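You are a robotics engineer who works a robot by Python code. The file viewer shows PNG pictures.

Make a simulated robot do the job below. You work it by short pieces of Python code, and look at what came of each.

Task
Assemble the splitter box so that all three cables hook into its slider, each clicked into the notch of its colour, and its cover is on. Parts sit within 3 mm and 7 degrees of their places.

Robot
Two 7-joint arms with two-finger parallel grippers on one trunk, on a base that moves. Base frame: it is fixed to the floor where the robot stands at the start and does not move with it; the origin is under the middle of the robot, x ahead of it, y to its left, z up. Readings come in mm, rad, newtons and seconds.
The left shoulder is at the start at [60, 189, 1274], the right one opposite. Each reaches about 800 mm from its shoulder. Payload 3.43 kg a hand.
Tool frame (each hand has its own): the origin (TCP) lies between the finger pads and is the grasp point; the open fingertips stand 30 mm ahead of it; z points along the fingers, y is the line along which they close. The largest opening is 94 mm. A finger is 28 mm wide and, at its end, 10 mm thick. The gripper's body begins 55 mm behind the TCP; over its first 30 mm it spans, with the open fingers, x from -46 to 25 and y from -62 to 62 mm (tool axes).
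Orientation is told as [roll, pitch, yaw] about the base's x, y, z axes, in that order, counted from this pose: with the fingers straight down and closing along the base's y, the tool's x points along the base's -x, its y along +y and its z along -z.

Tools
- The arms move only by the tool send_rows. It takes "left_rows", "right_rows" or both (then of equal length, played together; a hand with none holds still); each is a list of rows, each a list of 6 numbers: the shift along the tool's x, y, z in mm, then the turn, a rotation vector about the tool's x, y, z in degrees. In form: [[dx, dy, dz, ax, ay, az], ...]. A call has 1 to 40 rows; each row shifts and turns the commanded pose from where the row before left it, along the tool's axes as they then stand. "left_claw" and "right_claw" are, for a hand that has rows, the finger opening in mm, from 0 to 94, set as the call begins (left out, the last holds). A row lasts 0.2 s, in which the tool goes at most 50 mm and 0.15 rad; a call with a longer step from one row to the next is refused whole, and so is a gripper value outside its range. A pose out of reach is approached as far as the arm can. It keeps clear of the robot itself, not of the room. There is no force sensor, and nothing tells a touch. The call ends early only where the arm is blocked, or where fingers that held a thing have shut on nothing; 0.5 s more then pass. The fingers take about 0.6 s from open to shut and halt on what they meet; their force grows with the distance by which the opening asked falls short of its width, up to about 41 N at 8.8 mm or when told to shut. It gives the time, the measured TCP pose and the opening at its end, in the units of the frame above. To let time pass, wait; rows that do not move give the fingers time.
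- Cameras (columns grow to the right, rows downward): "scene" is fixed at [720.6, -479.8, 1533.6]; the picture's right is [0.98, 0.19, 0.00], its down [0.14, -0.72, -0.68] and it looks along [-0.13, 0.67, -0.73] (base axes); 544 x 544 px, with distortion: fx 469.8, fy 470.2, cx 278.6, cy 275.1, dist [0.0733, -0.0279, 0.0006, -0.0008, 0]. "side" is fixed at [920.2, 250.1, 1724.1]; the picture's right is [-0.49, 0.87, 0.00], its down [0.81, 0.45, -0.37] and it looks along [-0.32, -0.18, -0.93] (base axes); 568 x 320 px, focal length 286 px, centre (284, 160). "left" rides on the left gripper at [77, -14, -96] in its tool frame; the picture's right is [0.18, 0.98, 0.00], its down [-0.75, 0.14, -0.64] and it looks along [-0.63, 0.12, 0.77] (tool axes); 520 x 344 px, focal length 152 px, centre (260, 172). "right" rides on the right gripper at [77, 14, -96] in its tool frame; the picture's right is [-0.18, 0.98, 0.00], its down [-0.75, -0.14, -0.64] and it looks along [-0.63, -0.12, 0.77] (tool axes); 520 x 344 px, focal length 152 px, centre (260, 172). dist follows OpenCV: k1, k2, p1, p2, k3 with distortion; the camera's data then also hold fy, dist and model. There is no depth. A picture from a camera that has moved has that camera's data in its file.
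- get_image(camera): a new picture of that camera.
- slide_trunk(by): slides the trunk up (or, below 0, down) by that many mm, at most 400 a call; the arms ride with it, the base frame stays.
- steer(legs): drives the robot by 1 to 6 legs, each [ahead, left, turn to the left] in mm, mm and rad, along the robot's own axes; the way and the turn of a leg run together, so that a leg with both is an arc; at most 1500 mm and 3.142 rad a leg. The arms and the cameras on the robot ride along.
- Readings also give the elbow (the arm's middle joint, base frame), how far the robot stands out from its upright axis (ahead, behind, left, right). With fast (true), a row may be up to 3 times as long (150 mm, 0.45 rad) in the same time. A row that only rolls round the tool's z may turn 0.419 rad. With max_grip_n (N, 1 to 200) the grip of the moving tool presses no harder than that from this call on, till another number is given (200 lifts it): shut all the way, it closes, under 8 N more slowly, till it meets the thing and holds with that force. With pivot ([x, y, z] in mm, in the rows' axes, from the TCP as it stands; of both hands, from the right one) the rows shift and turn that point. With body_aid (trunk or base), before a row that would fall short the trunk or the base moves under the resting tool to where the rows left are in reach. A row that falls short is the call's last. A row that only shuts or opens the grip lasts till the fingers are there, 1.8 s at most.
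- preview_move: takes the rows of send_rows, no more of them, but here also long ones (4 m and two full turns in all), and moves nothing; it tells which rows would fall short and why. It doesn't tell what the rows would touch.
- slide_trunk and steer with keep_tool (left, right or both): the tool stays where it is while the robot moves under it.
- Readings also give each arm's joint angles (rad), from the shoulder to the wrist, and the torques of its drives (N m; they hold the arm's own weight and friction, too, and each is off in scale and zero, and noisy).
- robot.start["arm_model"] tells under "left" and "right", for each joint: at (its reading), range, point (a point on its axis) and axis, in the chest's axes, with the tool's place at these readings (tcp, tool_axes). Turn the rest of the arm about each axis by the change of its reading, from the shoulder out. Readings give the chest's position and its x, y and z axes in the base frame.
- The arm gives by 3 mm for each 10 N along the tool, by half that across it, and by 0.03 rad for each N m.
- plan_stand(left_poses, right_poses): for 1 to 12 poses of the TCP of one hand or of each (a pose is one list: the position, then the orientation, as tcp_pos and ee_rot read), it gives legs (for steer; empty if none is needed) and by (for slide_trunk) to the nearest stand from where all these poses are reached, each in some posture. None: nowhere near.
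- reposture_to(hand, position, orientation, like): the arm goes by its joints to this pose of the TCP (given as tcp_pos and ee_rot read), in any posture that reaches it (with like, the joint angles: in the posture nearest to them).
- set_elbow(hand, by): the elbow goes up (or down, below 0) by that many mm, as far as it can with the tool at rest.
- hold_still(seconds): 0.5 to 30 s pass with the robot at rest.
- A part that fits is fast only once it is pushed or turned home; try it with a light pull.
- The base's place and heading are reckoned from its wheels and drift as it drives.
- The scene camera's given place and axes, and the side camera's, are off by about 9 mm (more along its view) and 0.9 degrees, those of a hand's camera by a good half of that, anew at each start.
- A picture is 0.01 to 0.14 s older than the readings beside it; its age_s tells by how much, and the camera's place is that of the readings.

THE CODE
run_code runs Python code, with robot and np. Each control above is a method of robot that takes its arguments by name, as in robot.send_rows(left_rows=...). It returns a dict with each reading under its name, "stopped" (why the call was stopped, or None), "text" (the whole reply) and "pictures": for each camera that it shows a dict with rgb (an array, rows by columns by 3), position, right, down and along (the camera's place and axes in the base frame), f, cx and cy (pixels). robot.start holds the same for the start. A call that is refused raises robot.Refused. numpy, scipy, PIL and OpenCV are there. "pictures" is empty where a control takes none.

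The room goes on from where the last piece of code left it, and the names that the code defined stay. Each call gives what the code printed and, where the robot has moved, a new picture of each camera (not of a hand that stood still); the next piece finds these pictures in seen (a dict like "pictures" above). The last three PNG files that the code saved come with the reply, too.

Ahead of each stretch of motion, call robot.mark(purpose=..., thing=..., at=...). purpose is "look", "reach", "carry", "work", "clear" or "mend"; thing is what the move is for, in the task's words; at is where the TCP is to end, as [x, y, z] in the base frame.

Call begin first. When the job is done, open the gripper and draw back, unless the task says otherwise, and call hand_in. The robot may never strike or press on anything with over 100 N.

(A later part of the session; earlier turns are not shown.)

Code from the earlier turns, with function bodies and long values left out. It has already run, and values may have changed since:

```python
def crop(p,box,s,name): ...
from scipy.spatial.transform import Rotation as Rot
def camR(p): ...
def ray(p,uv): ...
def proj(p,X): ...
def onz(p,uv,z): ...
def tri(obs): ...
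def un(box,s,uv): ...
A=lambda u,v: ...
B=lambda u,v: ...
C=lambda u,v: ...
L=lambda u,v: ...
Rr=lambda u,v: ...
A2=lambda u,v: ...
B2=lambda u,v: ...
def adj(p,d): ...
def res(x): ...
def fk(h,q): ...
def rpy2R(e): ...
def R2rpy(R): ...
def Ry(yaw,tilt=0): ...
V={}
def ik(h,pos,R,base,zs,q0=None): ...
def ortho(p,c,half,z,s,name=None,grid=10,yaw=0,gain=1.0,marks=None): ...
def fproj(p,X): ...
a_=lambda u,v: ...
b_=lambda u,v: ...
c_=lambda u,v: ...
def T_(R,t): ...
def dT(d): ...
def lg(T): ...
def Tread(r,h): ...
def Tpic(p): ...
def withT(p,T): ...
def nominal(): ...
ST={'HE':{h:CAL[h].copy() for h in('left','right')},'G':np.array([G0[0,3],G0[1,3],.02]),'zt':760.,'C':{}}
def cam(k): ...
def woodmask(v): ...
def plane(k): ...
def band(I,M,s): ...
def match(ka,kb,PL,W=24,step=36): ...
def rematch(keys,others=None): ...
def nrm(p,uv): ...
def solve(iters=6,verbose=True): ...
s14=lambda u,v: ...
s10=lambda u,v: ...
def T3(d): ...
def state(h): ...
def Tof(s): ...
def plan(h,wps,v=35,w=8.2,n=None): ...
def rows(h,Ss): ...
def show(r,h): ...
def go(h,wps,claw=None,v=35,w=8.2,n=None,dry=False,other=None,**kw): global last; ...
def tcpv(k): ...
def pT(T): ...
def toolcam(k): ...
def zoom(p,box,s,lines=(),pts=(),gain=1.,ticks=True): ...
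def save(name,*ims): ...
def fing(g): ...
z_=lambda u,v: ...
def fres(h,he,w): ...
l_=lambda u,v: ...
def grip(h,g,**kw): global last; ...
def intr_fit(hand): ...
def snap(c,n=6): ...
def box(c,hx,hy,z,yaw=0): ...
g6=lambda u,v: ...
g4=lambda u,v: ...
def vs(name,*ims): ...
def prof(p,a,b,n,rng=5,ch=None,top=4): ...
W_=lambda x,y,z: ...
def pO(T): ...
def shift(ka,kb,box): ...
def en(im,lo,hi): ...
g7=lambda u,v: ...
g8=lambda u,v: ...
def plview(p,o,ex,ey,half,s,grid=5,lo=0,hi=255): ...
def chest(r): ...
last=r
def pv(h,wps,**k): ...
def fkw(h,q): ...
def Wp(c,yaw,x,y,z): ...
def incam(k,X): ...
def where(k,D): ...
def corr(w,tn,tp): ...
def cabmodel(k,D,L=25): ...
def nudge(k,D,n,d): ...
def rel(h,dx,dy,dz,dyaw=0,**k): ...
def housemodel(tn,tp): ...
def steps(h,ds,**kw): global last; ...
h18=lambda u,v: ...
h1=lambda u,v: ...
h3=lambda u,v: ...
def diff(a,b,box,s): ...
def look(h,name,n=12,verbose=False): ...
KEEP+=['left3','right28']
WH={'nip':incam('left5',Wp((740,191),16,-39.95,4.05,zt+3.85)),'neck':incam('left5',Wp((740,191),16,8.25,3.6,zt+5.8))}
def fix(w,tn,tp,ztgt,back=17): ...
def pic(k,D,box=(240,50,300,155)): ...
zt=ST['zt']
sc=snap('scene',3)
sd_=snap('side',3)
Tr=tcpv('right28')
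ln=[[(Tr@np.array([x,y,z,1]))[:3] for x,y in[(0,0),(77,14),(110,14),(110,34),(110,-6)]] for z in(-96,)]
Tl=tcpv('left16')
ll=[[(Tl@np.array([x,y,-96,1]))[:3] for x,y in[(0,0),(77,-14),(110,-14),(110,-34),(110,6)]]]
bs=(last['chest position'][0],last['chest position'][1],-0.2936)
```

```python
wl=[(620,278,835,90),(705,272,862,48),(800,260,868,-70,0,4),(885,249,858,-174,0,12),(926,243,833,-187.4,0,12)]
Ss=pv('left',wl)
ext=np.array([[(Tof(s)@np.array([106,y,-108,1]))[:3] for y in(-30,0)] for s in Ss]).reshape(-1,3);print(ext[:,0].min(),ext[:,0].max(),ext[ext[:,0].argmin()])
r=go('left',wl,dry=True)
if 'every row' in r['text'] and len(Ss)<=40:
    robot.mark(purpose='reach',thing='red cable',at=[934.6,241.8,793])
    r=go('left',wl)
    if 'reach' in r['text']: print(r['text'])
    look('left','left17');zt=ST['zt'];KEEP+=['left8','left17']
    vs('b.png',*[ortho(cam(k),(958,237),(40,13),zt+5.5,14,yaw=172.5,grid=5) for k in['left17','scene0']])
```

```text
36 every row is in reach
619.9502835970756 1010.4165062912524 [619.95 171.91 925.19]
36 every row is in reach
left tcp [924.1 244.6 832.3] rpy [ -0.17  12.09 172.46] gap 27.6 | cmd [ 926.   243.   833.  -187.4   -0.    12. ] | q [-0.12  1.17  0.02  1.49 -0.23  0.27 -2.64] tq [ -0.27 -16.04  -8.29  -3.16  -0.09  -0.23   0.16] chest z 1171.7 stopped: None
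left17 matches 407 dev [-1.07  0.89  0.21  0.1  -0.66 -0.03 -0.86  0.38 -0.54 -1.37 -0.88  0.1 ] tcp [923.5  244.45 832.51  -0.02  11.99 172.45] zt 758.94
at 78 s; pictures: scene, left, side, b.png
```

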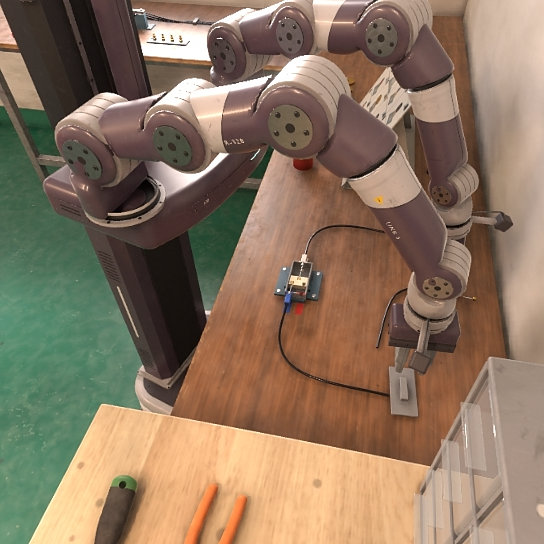

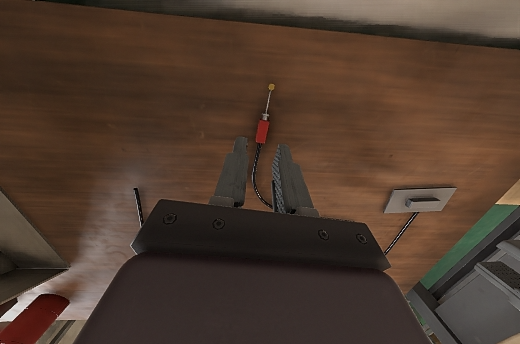

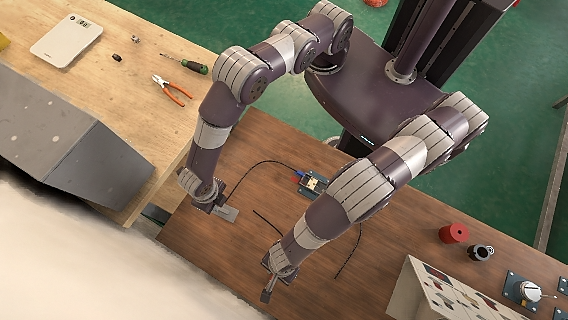

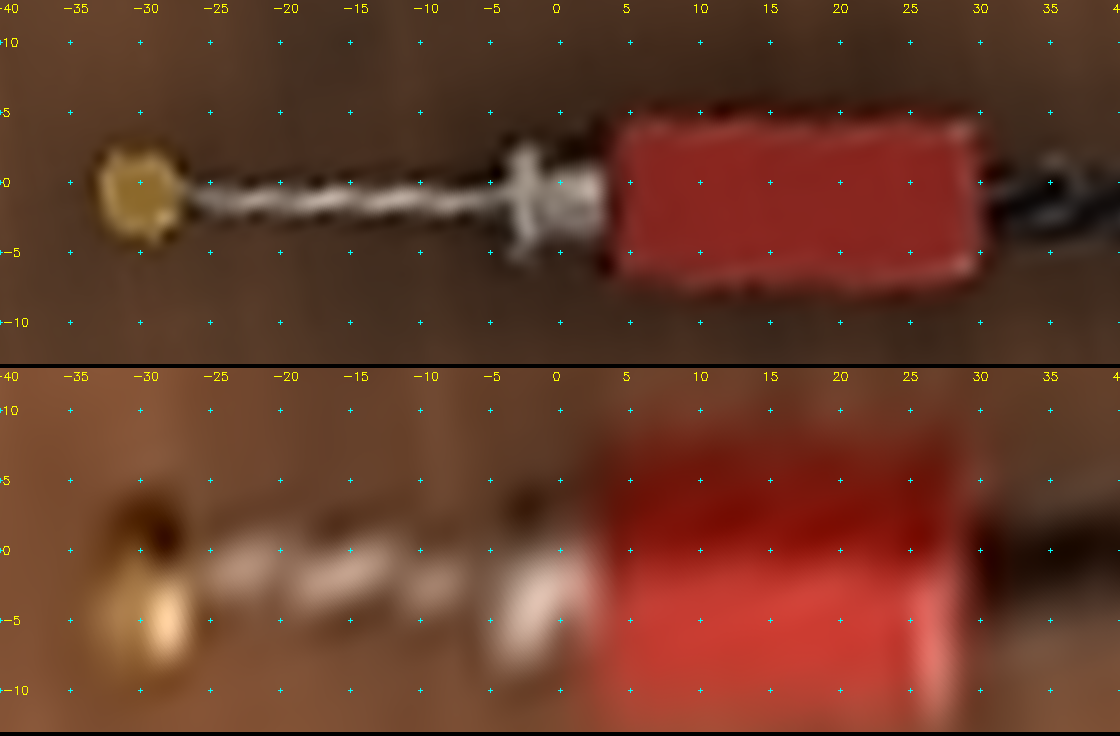

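```python
go('left',[(936.8,241,792.5,-187.8,0,12)],v=22)
look('left','left18');zt=ST['zt']
save('a.png',zoom(toolcam('left18'),(215,70,315,195),8,fing(27.6)))
vs('b.png',*[ortho(cam(k),(958,237),(40,13),zt+5.5,14,yaw=172.5,grid=5) for k in['left17','left18']])
Ro=Rot.from_euler('z',172.5,degrees=True).as_matrix()
for x in(14,-14): print(Ro.T@((tcpv('left18')@[x,0,30,1])[:3]-[958,237,zt]))
```

```text
left tcp [935.4 239.  794.7] rpy [ -0.11  11.97 172.  ] gap 27.6 | cmd [ 936.8  241.   792.5 -187.8   -0.    12. ] | q [-0.12  1.31  0.01  1.35 -0.21  0.28 -2.67] tq [  0.67 -16.2   -7.9   -3.11  -0.24  -0.19   0.27] chest z 1171.7 stopped: None
left18 matches 371 dev [-0.81 -1.17  0.98 -0.06  0.95  0.01 -0.49 -0.49  0.72 -0.32 -0.81  0.31] tcp [935.25 239.32 794.22  -0.09  11.88 171.97] zt 758.98
[2.98 0.81 8.76]
[30.38  0.55  2.99]
at 79 s; pictures: scene, left, side, a.png, b.png
```

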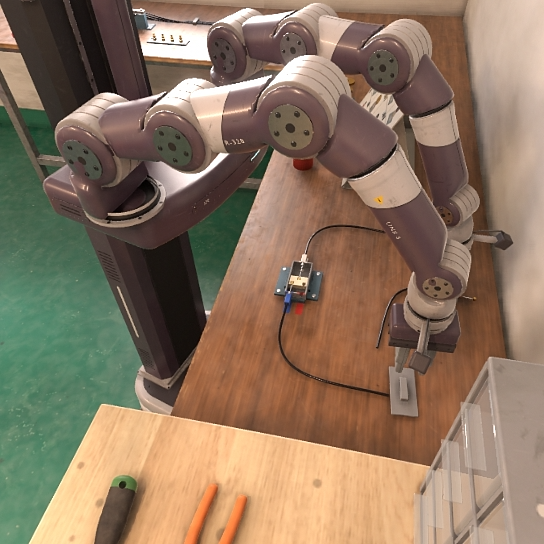

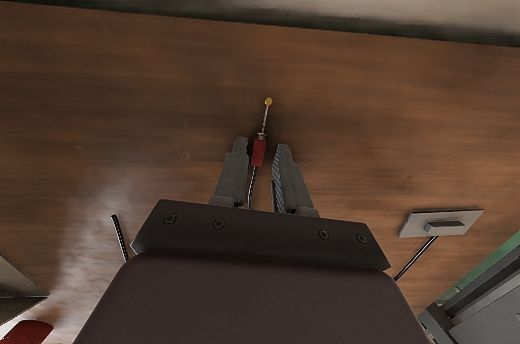

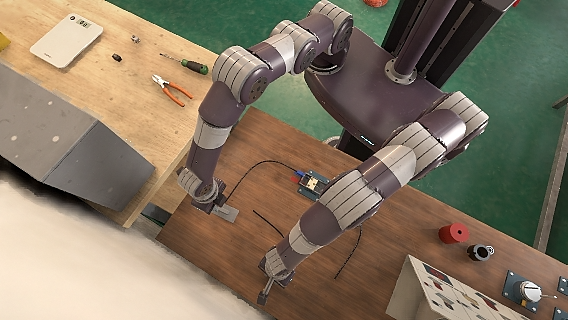

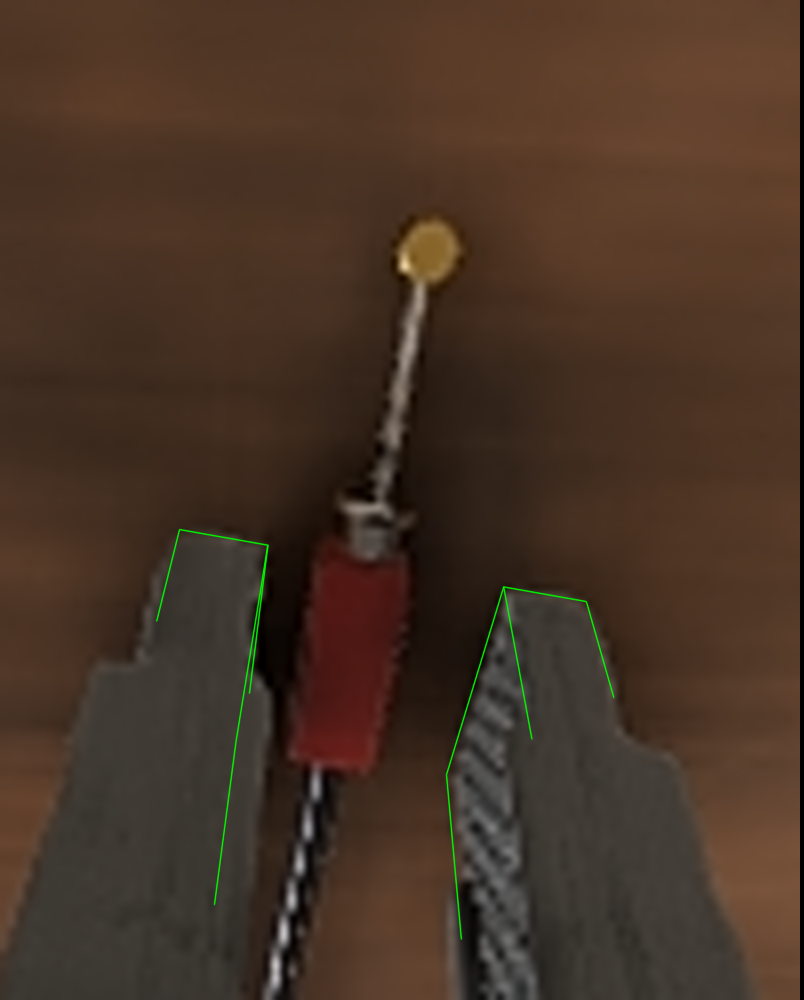

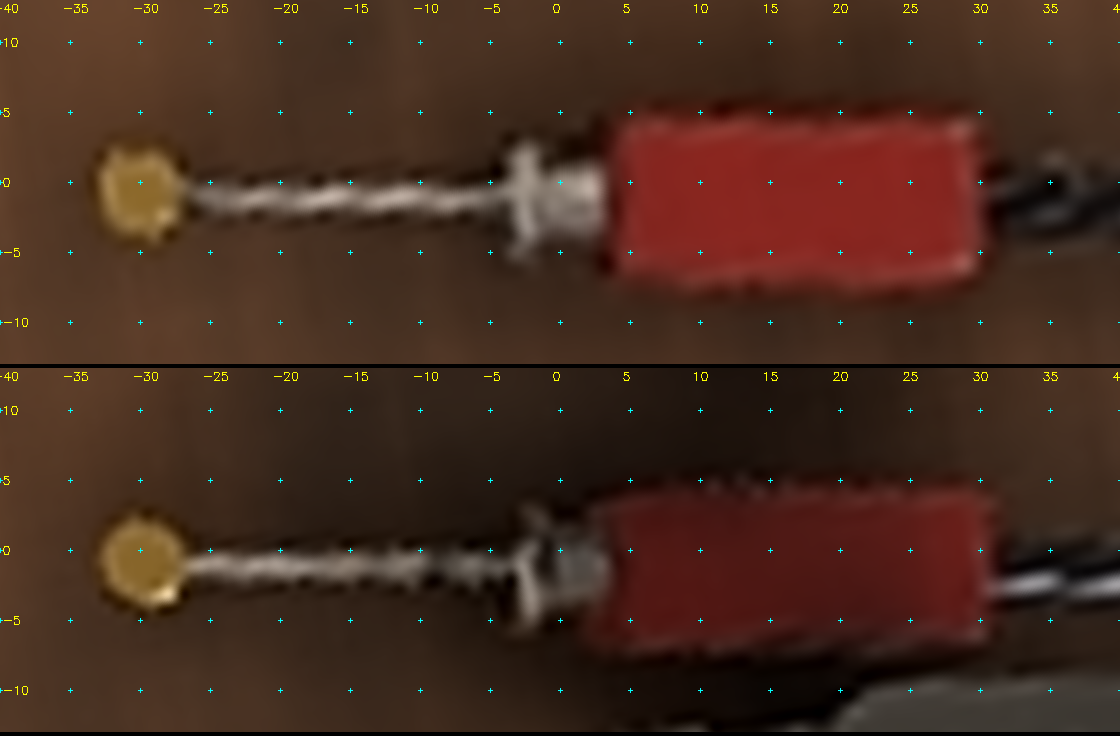

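```python
steps('left',[(.2,1.6,-1.3)])
grip('left',0)
look('left','left19');zt=ST['zt']
vs('b.png',*[ortho(cam(k),(958,237),(40,13),zt+5.5,14,yaw=172.5,grid=5,gain=1.4) for k in['left18','left19']])
for x in(14,-14): print(Ro.T@((tcpv('left19')@[x,0,30,1])[:3]-[958,237,zt]))
wl=[(928,241,825,-187,0,12),(760,175,862,-150,0,12),(650,140,852,-98,0,12),(631,145.5,836,-90.3,0,12)]
Ss=pv('left',wl)
for s in Ss:
    a=np.radians(s[3]);print(s[:4],'tail end',s[:2]+116*np.array([np.cos(a),np.sin(a)])+180*np.array([-np.sin(a),np.cos(a)]))
print('blue tail',[onz(cam('scene0'),uv,zt+3)[:2] for uv in[(280,335),(290,362),(320,380),(355,389),(388,394)]])
```

```text
left tcp [935.9 242.6 793.4] rpy [ -0.11  11.97 172.  ] gap 27.8 | cmd [ 937.   242.6  791.2 -187.8   -0.    12. ] | q [-0.12  1.31  0.01  1.35 -0.21  0.28 -2.67] tq [  0.41 -15.58  -7.71  -3.31  -0.2   -0.13   0.25] chest z 1171.7 stopped: None
left tcp [935.8 242.2 793.3] rpy [ -0.11  11.86 172.  ] gap 9.6 | cmd [ 937.   242.6  791.2 -187.8   -0.    12. ] | q [-0.12  1.31  0.01  1.34 -0.2   0.28 -2.68] tq [  0.18 -15.69  -7.86  -3.18  -0.26  -0.15   0.27] chest z 1171.6 stopped: None
left19 matches 407 dev [-2.23 -0.22 -0.04  0.48 -0.82 -0.46 -0.88  2.05  1.8  -0.99  0.01  0.09] tcp [935.34 241.03 792.13  -0.    11.86 171.99] zt 759.01
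[ 3.13 -0.86  6.64]
[30.53 -1.1   0.89]
15 every row is in reach
[ 934.08  242.23  808.12 -187.62] tail end [795.24  79.2 ]
[ 915.15  237.16  833.98 -185.18] tail end [783.37  68.37]
[ 884.79  225.52  844.93 -179.64] tail end [769.92  44.79]
[ 853.68  212.74  851.95 -173.3 ] tail end [759.48  20.43]
[ 822.3   199.67  856.97 -166.37] tail end [751.96  -2.59]
[ 790.68  186.7   860.45 -158.74] tail end [747.85 -23.12]
[ 762.1   175.73  861.99 -150.69] tail end [749.08 -38.02]
[ 740.01  167.53  861.83 -142.63] tail end [757.06 -45.93]
[ 721.82  159.82  861.25 -134.58] tail end [768.59 -49.15]
[ 705.9   152.92  860.22 -126.53] tail end [781.48 -47.44]
[ 690.99  147.14  858.68 -118.48] tail end [793.89 -40.66]
[ 675.97  142.83  856.58 -110.43] tail end [804.16 -28.71]
[ 659.74  140.38  853.82 -102.38] tail end [810.69 -11.51]
[641.12 141.74 846.23 -94.33] tail end [811.86  12.5 ]
[631.  145.5 836.  -90.3] tail end [810.39  28.56]
blue tail [array([604.88,  68.68]), array([636.11,  10.21]), array([697.87, -17.62]), array([762.92, -23.89]), array([821.79, -22.51])]
at 81 s; pictures: scene, left, side, b.png
```

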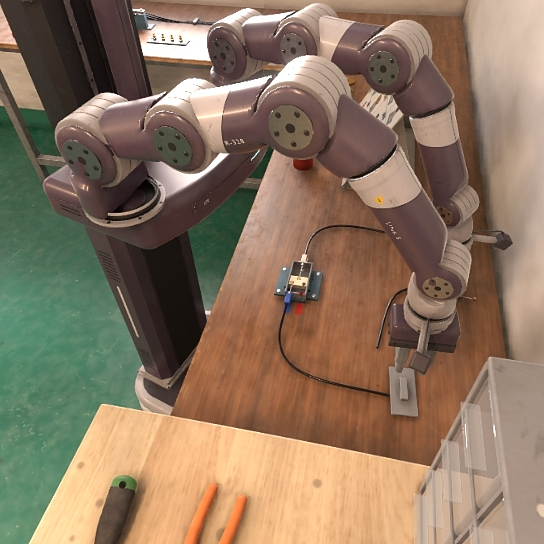

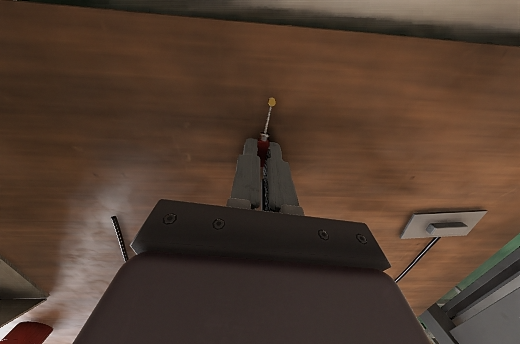

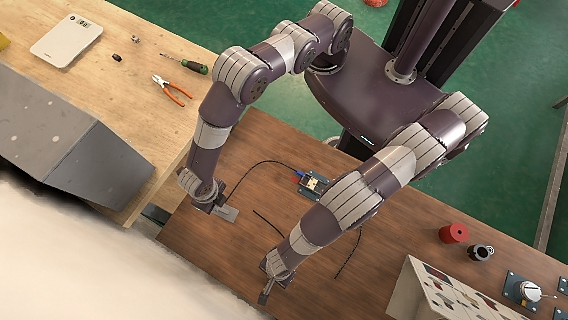

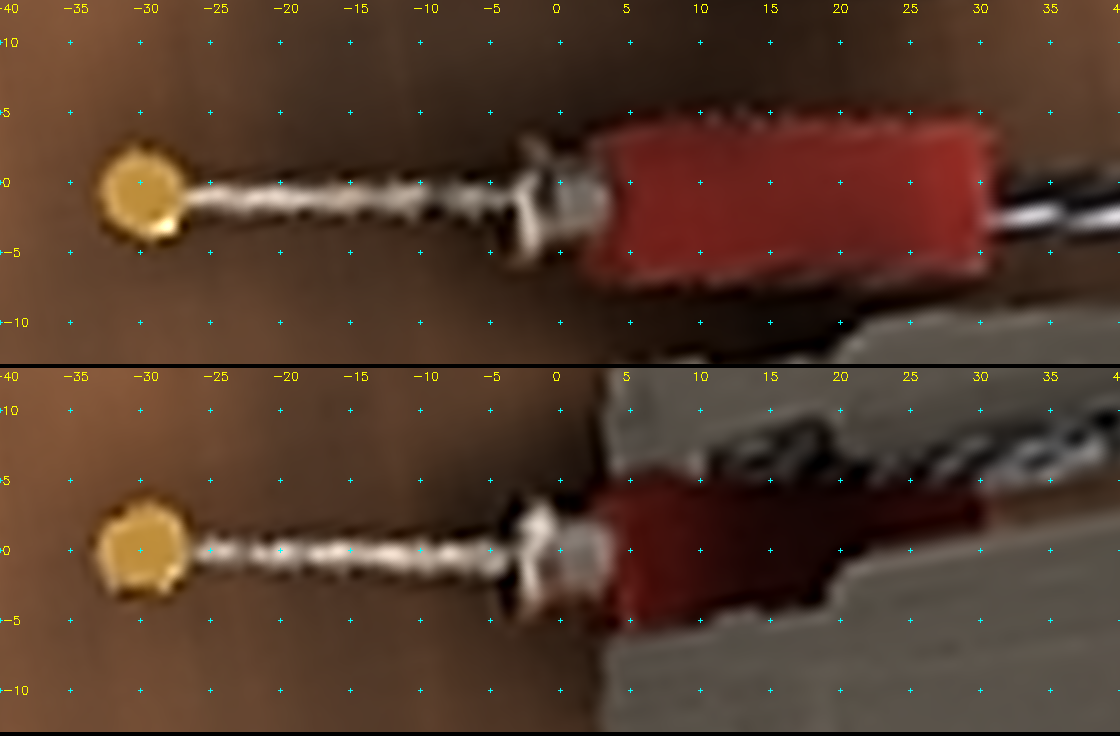

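```python
RD={'nip':incam('left19',Wp((958,237),172.5,-29.7,-0.1,zt+5.5)),'neck':incam('left19',Wp((958,237),172.5,0.7,-0.45,zt+5.5))}
wl=[(928,242,825,-187,0,12),(760,236,860,-150,0,12),(642,196,852,-99,0,12),(631,145.5,836,-90.3,0,12)]
r=go('left',wl,dry=True)
if 'every row' in r['text']:
    robot.mark(purpose='carry',thing='red cable',at=[630.5,146,802])
    r=go('left',wl,v=30)
    if 'reach' in r['text']: print(r['text'])
    look('left','left20');zt=ST['zt'];where('left20',RD)
    save('a.png',ortho(cam('left20'),(617.3,192),(27,36),zt+20,12,grid=5,gain=1.2),ortho(cam('left20'),(617.3,192),(27,36),zt+24,12,grid=5,gain=1.2))
    save('b.png',zoom(cam('left20'),(240,75,300,160),11,cabmodel('left20',RD)))
```

```text
15 every row is in reach
left tcp [628.3 148.  836.2] rpy [ -0.23  11.8  -90.36] gap 9.6 | cmd [631.  145.5 836.  -90.3  -0.   12. ] | q [-0.81  0.67  0.73  1.46 -0.2   0.47 -0.29] tq [  0.7  -12.41  -6.6   -1.85  -0.19   0.25   0.18] chest z 1171.5 stopped: None
left20 matches 513 dev [-0.6  -1.94 -0.04  0.21 -0.24 -0.28 -0.41  0.17 -1.78 -0.46  0.89  0.25] tcp [628.4  147.54 837.2   -0.18  11.9  -90.38] zt 758.99
left20 {'nip': array([629.09, 200.28,  50.62]), 'neck': array([628.83, 169.88,  50.6 ])}
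at 84 s; pictures: scene, left, side, a.png, b.png
```

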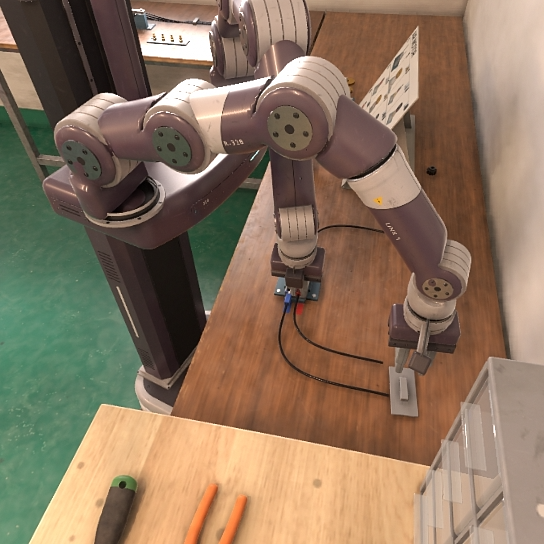

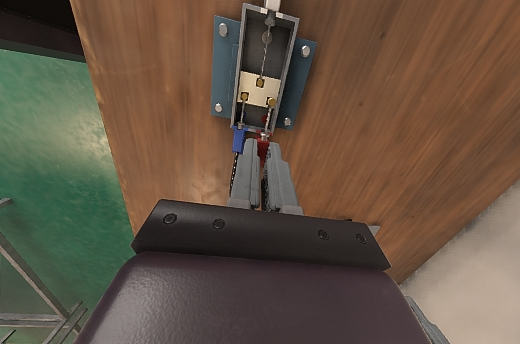

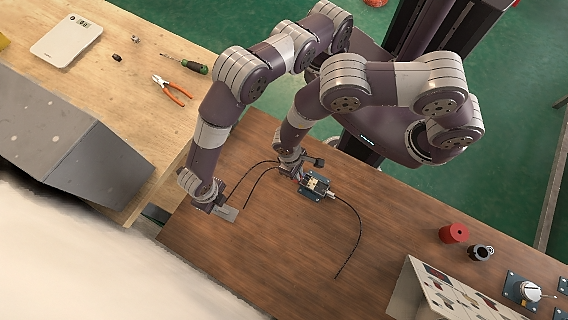

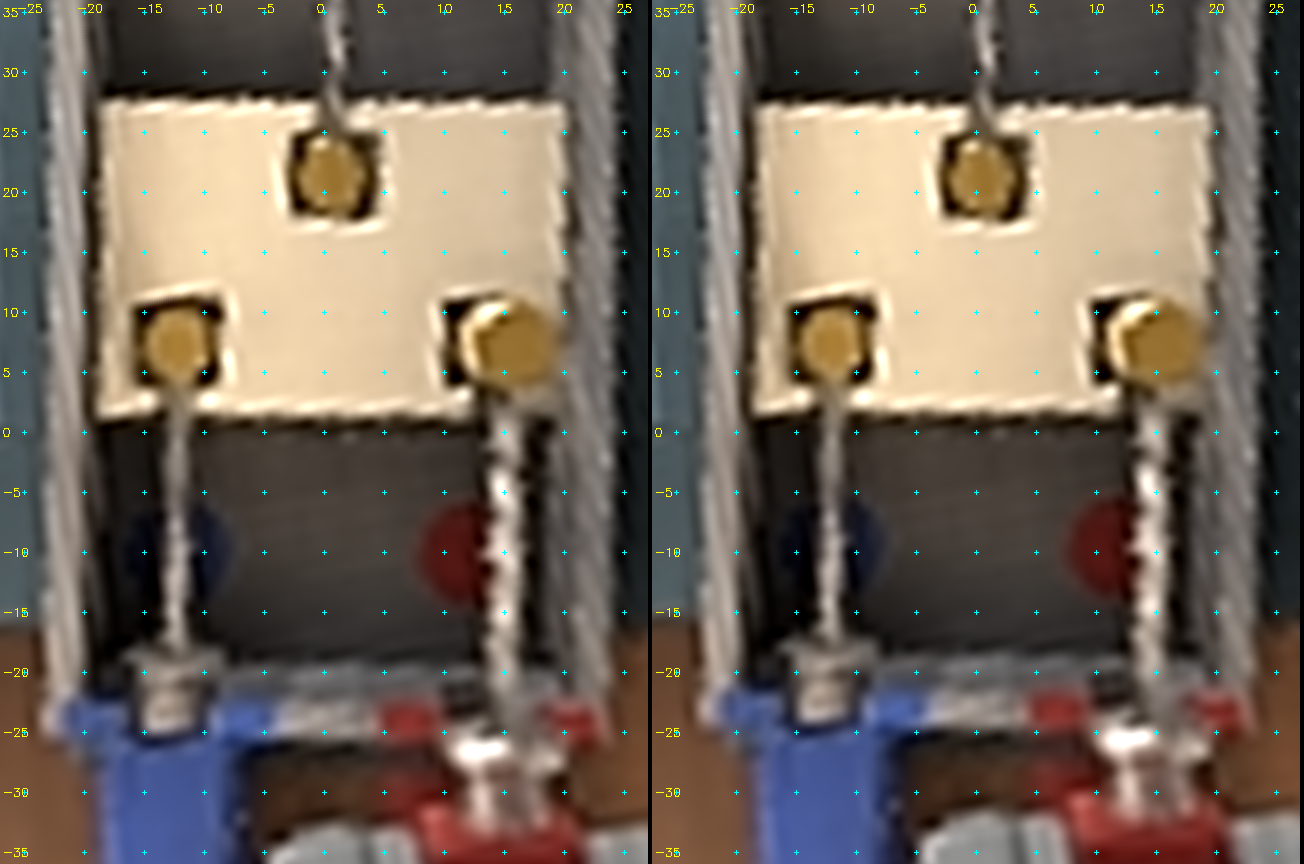

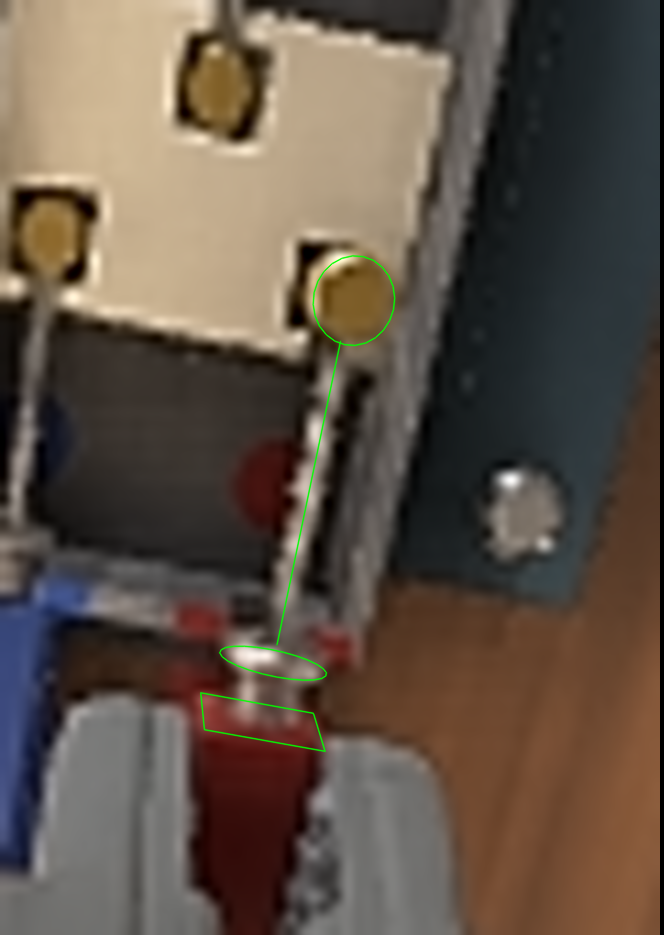

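```python
tn=np.array([630.6,168.9]);tp=np.array([630.9,199.4])
rel('left',1.0,-.3,-20.5,n=4)
look('left','left21');zt=ST['zt'];w=where('left21',RD);corr(w,tn,tp);pic('left21',RD,(235,78,295,160))
```

```text
left tcp [630.1 146.3 816.9] rpy [ -0.23  11.86 -90.36] gap 9.6 | cmd [632.  145.2 815.5 -90.3  -0.   12. ] | q [-0.81  0.74  0.73  1.41 -0.21  0.45 -0.28] tq [ -0.07 -11.93  -6.43  -1.74  -0.15   0.31   0.22] chest z 1171.5 stopped: None
left21 matches 549 dev [-0.35 -2.07 -1.49  0.8  -0.35 -0.55 -0.79 -0.67 -0.7  -0.68  0.54  0.82] tcp [629.7  145.75 817.21  -0.17  11.92 -90.45] zt 758.97
left21 {'nip': array([630.42, 198.53,  30.67]), 'neck': array([630.12, 168.13,  30.63])}
neck err [0.48 0.77] nip err [0.48 0.87] dyaw 0.0017655791903052886
at 86 s; pictures: scene, left, side, a.png
```

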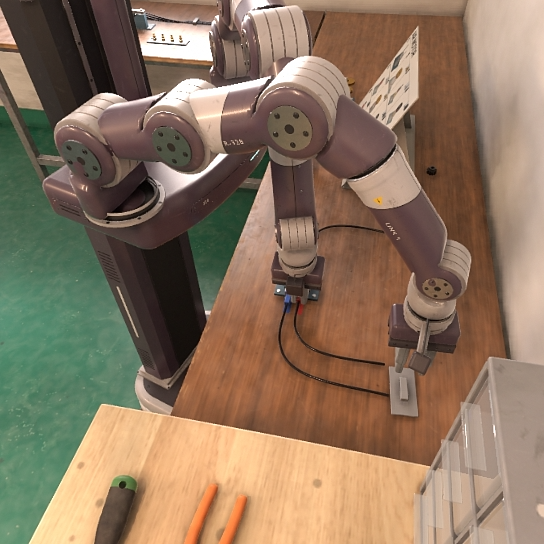

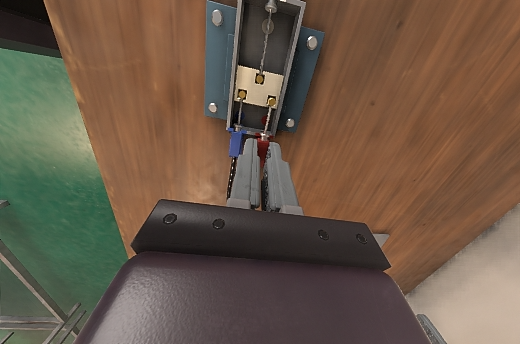

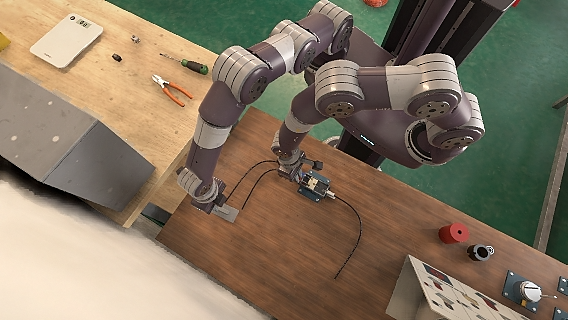

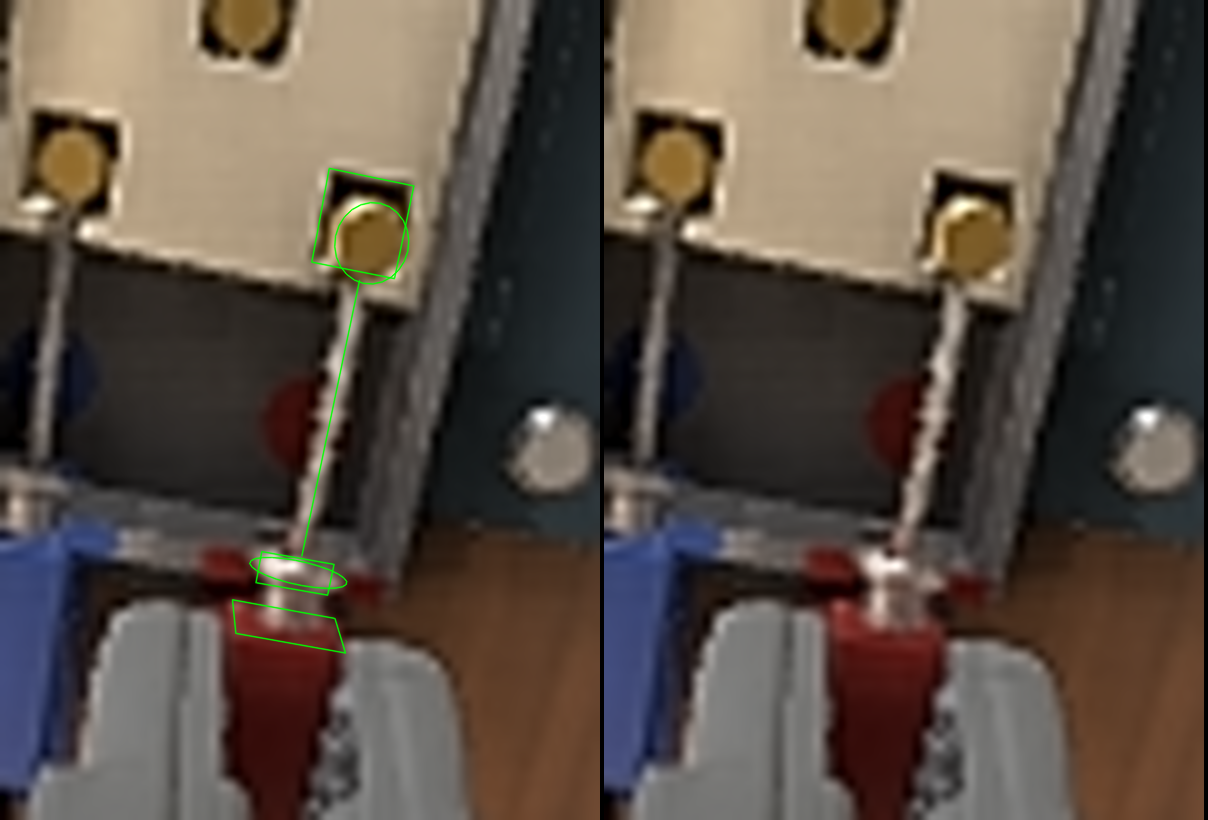

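```python
nudge('left21',RD,'neck',[-.4,0,0]);nudge('left21',RD,'nip',[-.25,0,0])
steps('left',[(.55,.6,-.7),(.55,.6,-2.3),(.55,.6,-4.3),(.55,.6,-6.2)])
look('left','left22');zt=ST['zt'];w=where('left22',RD);corr(w,tn,tp);pic('left22',RD,(235,78,295,160))
```

```text
left tcp [629.5 147.2 811.3] rpy [ -0.23  11.8  -90.36] gap 9.6 | cmd [632.55 145.8  809.3  -90.3   -0.    12.  ] | q [-0.81  0.76  0.73  1.4  -0.21  0.45 -0.28] tq [  0.12 -12.88  -6.17  -1.42  -0.12   0.27   0.21] chest z 1171.5 stopped: None
left22 matches 587 dev [ 0.09 -1.26 -0.21  0.34  0.4  -1.16 -1.98  0.72 -0.6  -0.79  0.79  0.87] tcp [629.93 145.96 811.41  -0.16  11.89 -90.46] zt 758.98
left22 {'nip': array([630.43, 198.71,  24.84]), 'neck': array([629.97, 168.31,  24.82])}
neck err [0.63 0.59] nip err [0.47 0.69] dyaw 0.2930738036827165
at 87 s; pictures: scene, left, side, a.png
```

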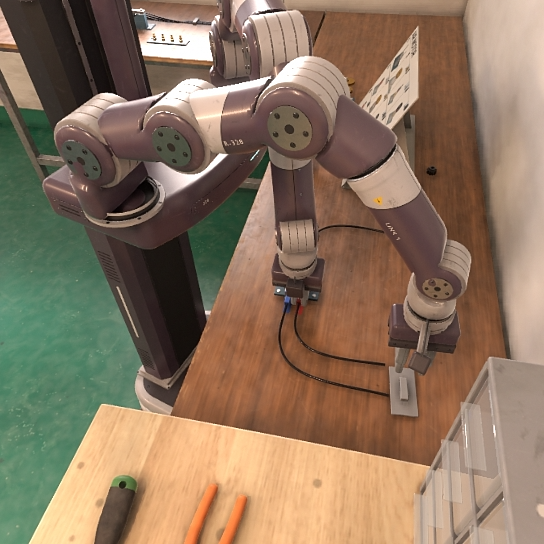

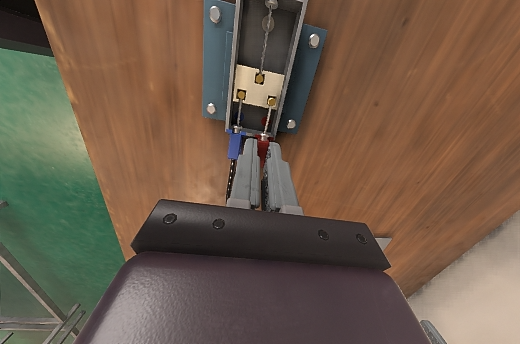

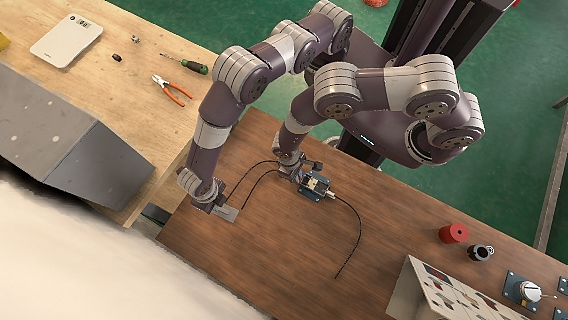

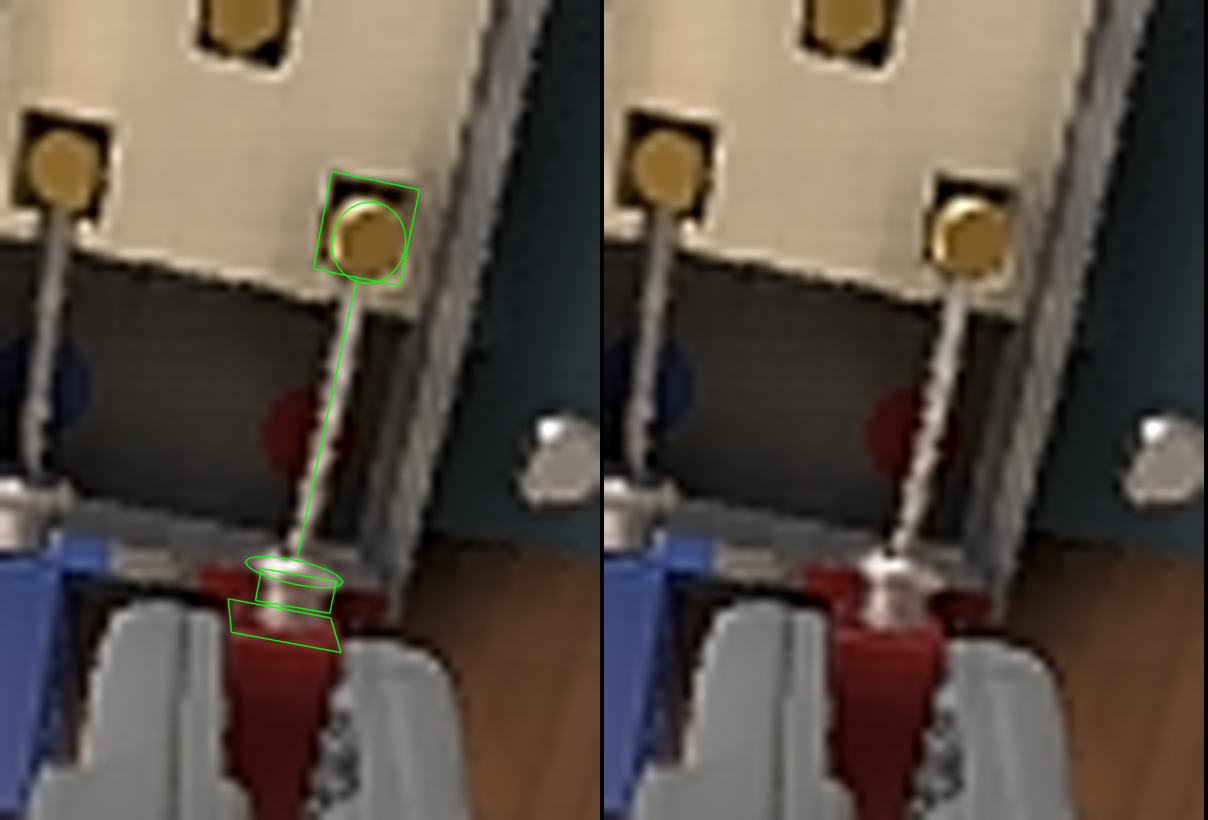

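```python
robot.mark(purpose='work',thing='red cable',at=[630.5,146.5,802])
steps('left',[(.35,.4,-.5),(.35,.4,-2),(.35,.4,-4.2),(.35,.4,-6.5),(.35,.4,-8.8)])
look('left','left23');zt=ST['zt'];w=where('left23',RD);corr(w,tn,tp);pic('left23',RD,(235,78,295,160))
```

```text
left tcp [629.6 146.3 803.5] rpy [  0.    12.03 -90.24] gap 9.6 | cmd [632.9 146.2 800.5 -90.3  -0.   12. ] | q [-0.81  0.78  0.74  1.38 -0.23  0.44 -0.26] tq [  0.5  -12.41  -6.4   -1.56  -0.08   0.26   0.18] chest z 1171.5 stopped: None
left23 matches 602 dev [ 0.53 -0.65 -2.01 -0.5  -0.24 -0.39  0.13  1.16  1.01 -1.77  0.65  0.86] tcp [630.29 146.5  802.92   0.18  12.11 -90.34] zt 758.95
left23 {'nip': array([630.94, 199.39,  16.57]), 'neck': array([630.51, 168.99,  16.44])}
neck err [ 0.09 -0.09] nip err [-0.04  0.01] dyaw 0.24321412981237245
at 88 s; pictures: scene, left, side, a.png
```

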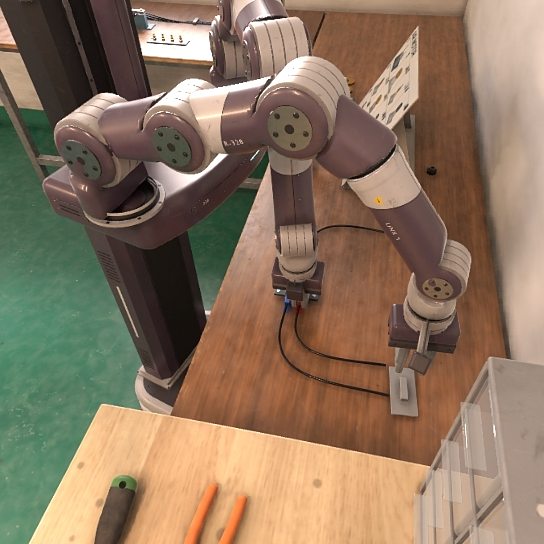

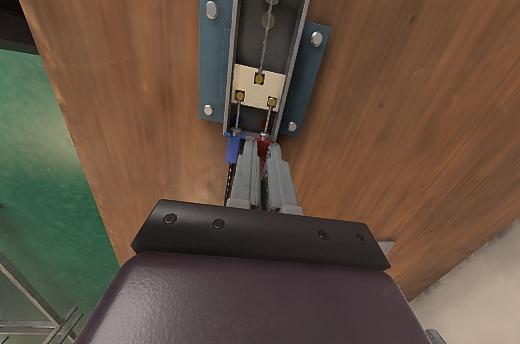

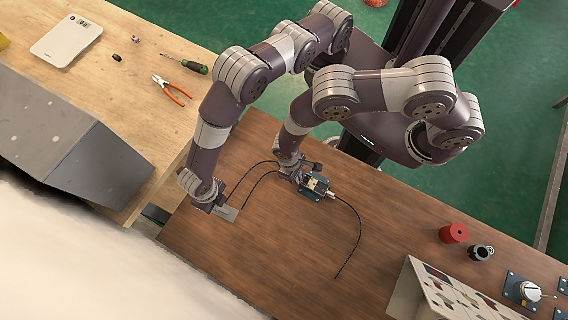

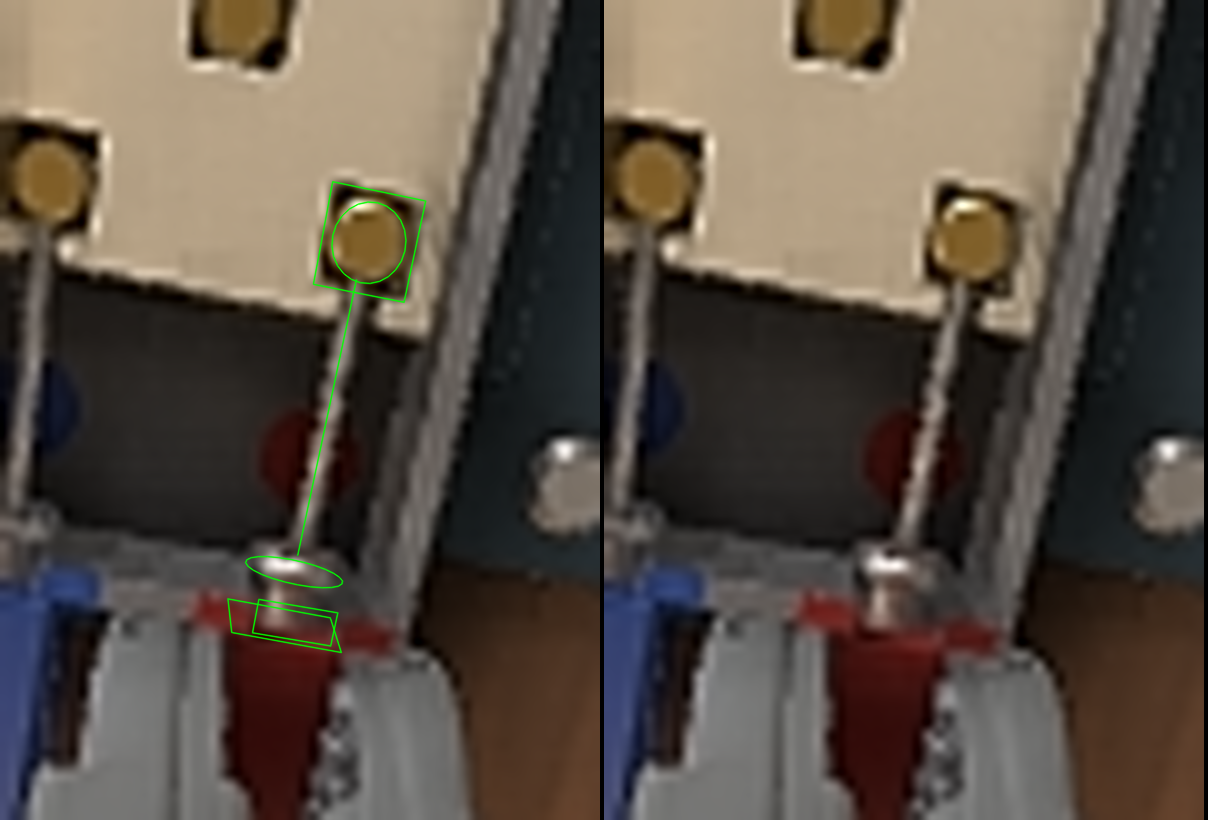

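```python
steps('left',[(0,0,-2),(0,0,-4),(0,0,-5.7)])
look('left','left24');zt=ST['zt'];w=where('left24',RD)
steps('left',[(0,0,3),(0,0,6),(0,0,8.7)])
look('left','left25');zt=ST['zt'];w=where('left25',RD)
pic('left24',RD,(235,78,295,160))
save('b.png',diff('left24','left25',(185,0,345,170),6))
```

```text
left tcp [631.4 146.7 800.9] rpy [ -0.11  12.43 -90.24] gap 9.6 | cmd [632.9 146.2 794.8 -90.3  -0.   12. ] | q [-0.81  0.8   0.73  1.37 -0.23  0.45 -0.26] tq [ 0.99 -7.56 -2.47 -0.9  -0.25 -0.7   0.26] chest z 1172.4 stopped: None
left24 matches 586 dev [-1.27 -1.14 -0.94  0.01 -0.5  -0.43 -0.95 -1.56 -1.99 -1.65 -0.08  0.83] tcp [630.46 145.89 801.94   0.05  12.42 -90.34] zt 758.95
left24 {'nip': array([630.98, 198.93,  15.9 ]), 'neck': array([630.56, 168.53,  15.6 ])}
left tcp [630.7 146.3 803.4] rpy [  0.06  11.69 -90.18] gap 9.6 | cmd [632.9 146.2 803.5 -90.3  -0.   12. ] | q [-0.81  0.77  0.74  1.38 -0.23  0.43 -0.26] tq [  0.44 -13.33  -7.42  -1.77  -0.53   0.53   0.21] chest z 1172.0 stopped: None
left25 matches 602 dev [ 0.07 -0.05 -0.59  0.68 -0.48 -0.62  0.31 -0.32 -1.96 -0.61  0.28  0.15] tcp [630.51 146.25 804.59   0.12  11.72 -90.2 ] zt 758.93
left25 {'nip': array([630.93, 198.96,  17.93]), 'neck': array([630.59, 168.55,  18.  ])}
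at 90 s; pictures: scene, side, a.png, b.png
```

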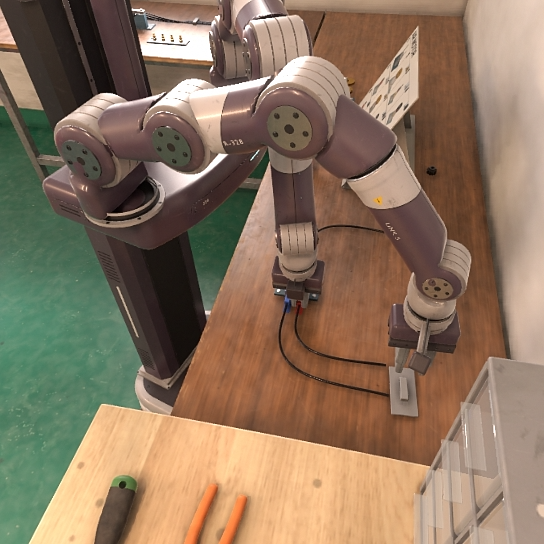

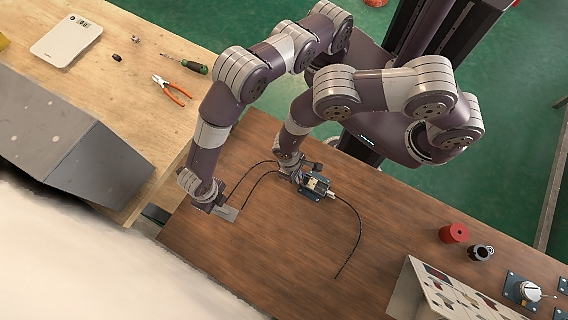

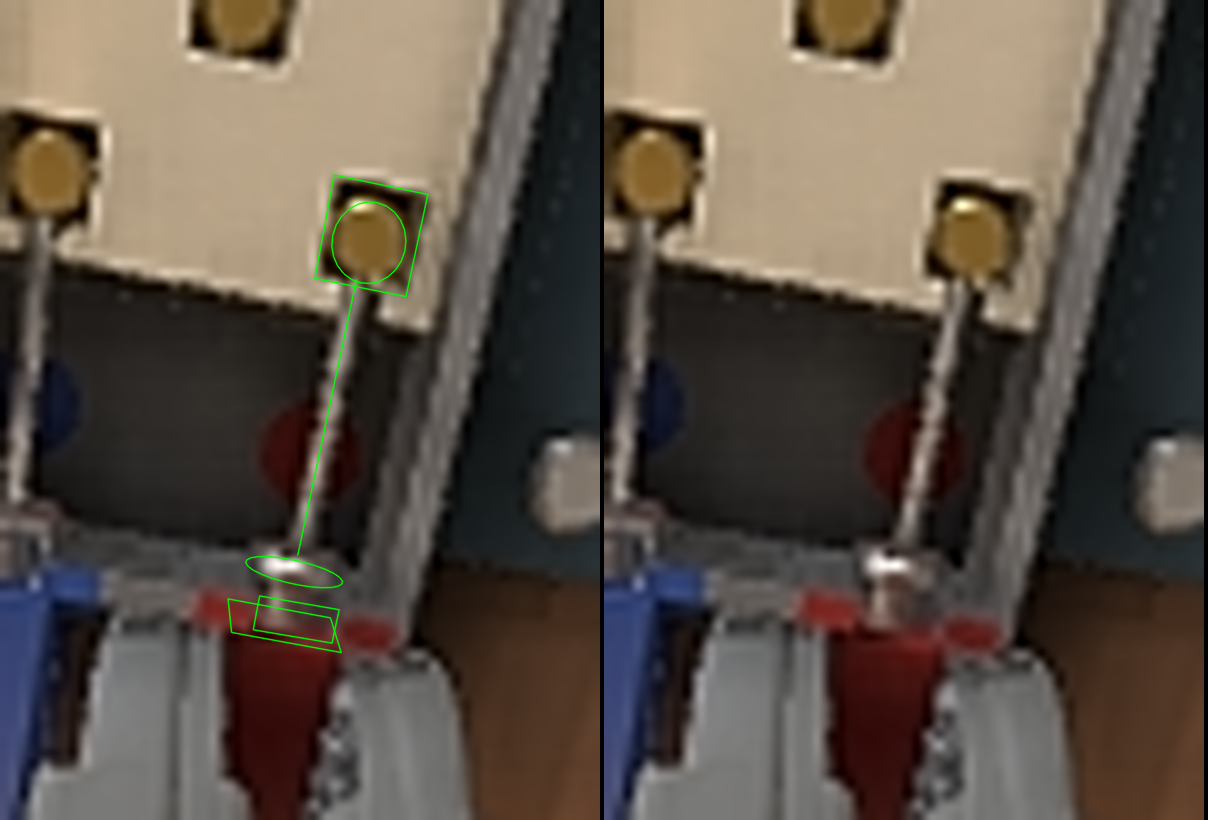

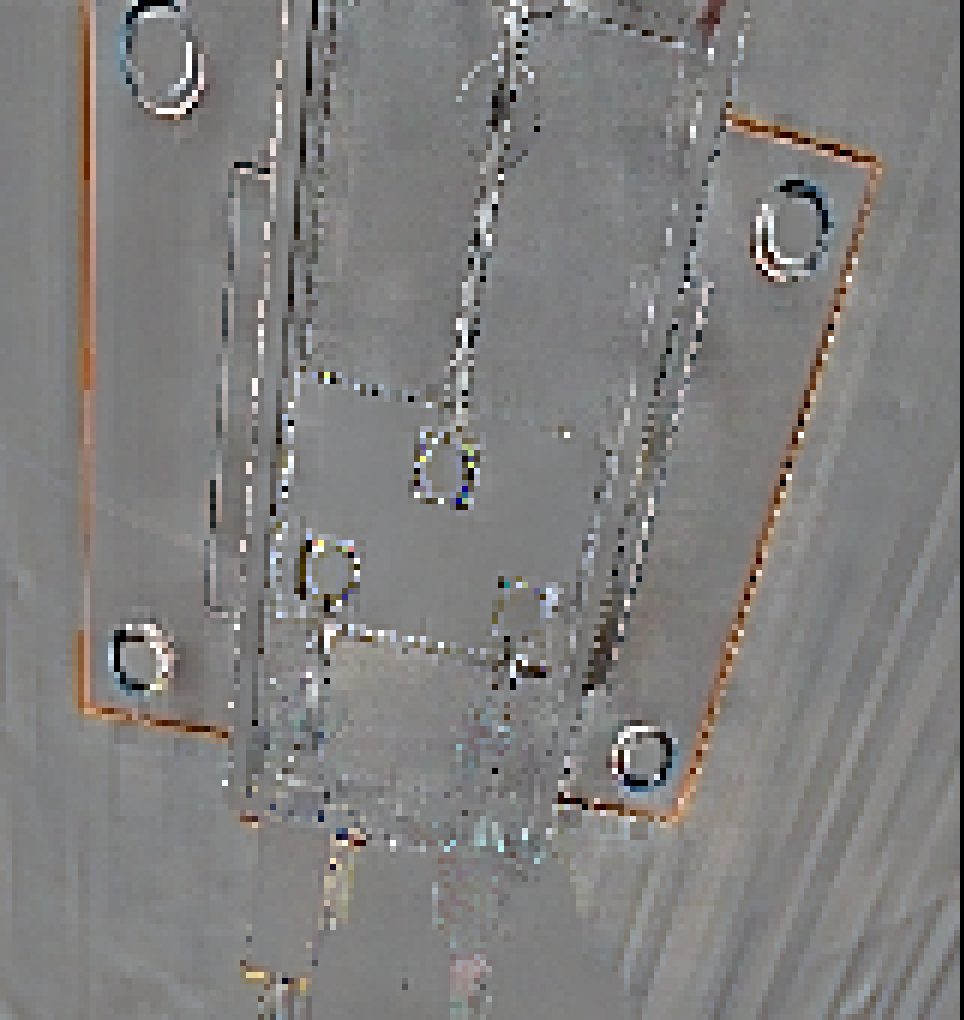

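```python
robot.mark(purpose='clear',thing='red cable',at=[830,340,860])
steps('left',[(0,0,-2),(0,0,-3.7)])
grip('left',15.5)
look('left','left26');look('right','right29');zt=ST['zt'];KEEP+=['left20']
save('a.png',ortho(cam('left26'),(617.3,205),(28,68),zt+20,7,grid=10,gain=1.2),ortho(cam('right29'),(847,-12),(45,62),zt+6,7.7,grid=10,gain=1.2))
save('b.png',*[ortho(cam(k),(847,-14),(34,58),zt+6,6.5,grid=10,gain=1.3) for k in['left3','left17','right22']])
save('c.png',zoom(V['left18'],(392,200,492,250),12,gain=1.4))
```

```text
left tcp [631.  146.9 802.1] rpy [  0.    11.75 -90.24] gap 9.6 | cmd [632.9 146.2 799.8 -90.3  -0.   12. ] | q [-0.81  0.79  0.74  1.38 -0.23  0.44 -0.26] tq [  0.95 -12.12  -6.6   -2.05  -0.35   0.4    0.24] chest z 1172.2 stopped: None
left tcp [631.2 146.7 802. ] rpy [ -0.11  11.86 -90.24] gap 15.6 | cmd [632.9 146.2 799.8 -90.3  -0.   12. ] | q [-0.8   0.79  0.73  1.37 -0.23  0.44 -0.27] tq [ -0.44 -12.86  -6.6   -1.7   -0.21   0.36   0.26] chest z 1172.1 stopped: None
left26 matches 586 dev [ 0.95 -2.31 -0.62  0.06 -0.3  -0.32 -0.9   0.04  0.82 -0.33  0.82  0.25] tcp [631.22 146.27 801.41  -0.08  11.95 -90.27] zt 758.93
right29 matches 432 dev [-1.41 -0.18 -0.81 -0.23 -0.26  0.98  1.12  0.2  -0.06  0.29  0.66  0.12] tcp [843.62 -16.28 880.23   0.08  -0.04  93.21] zt 758.96
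at 91 s; pictures: scene, left, side, a.png, b.png, c.png
```

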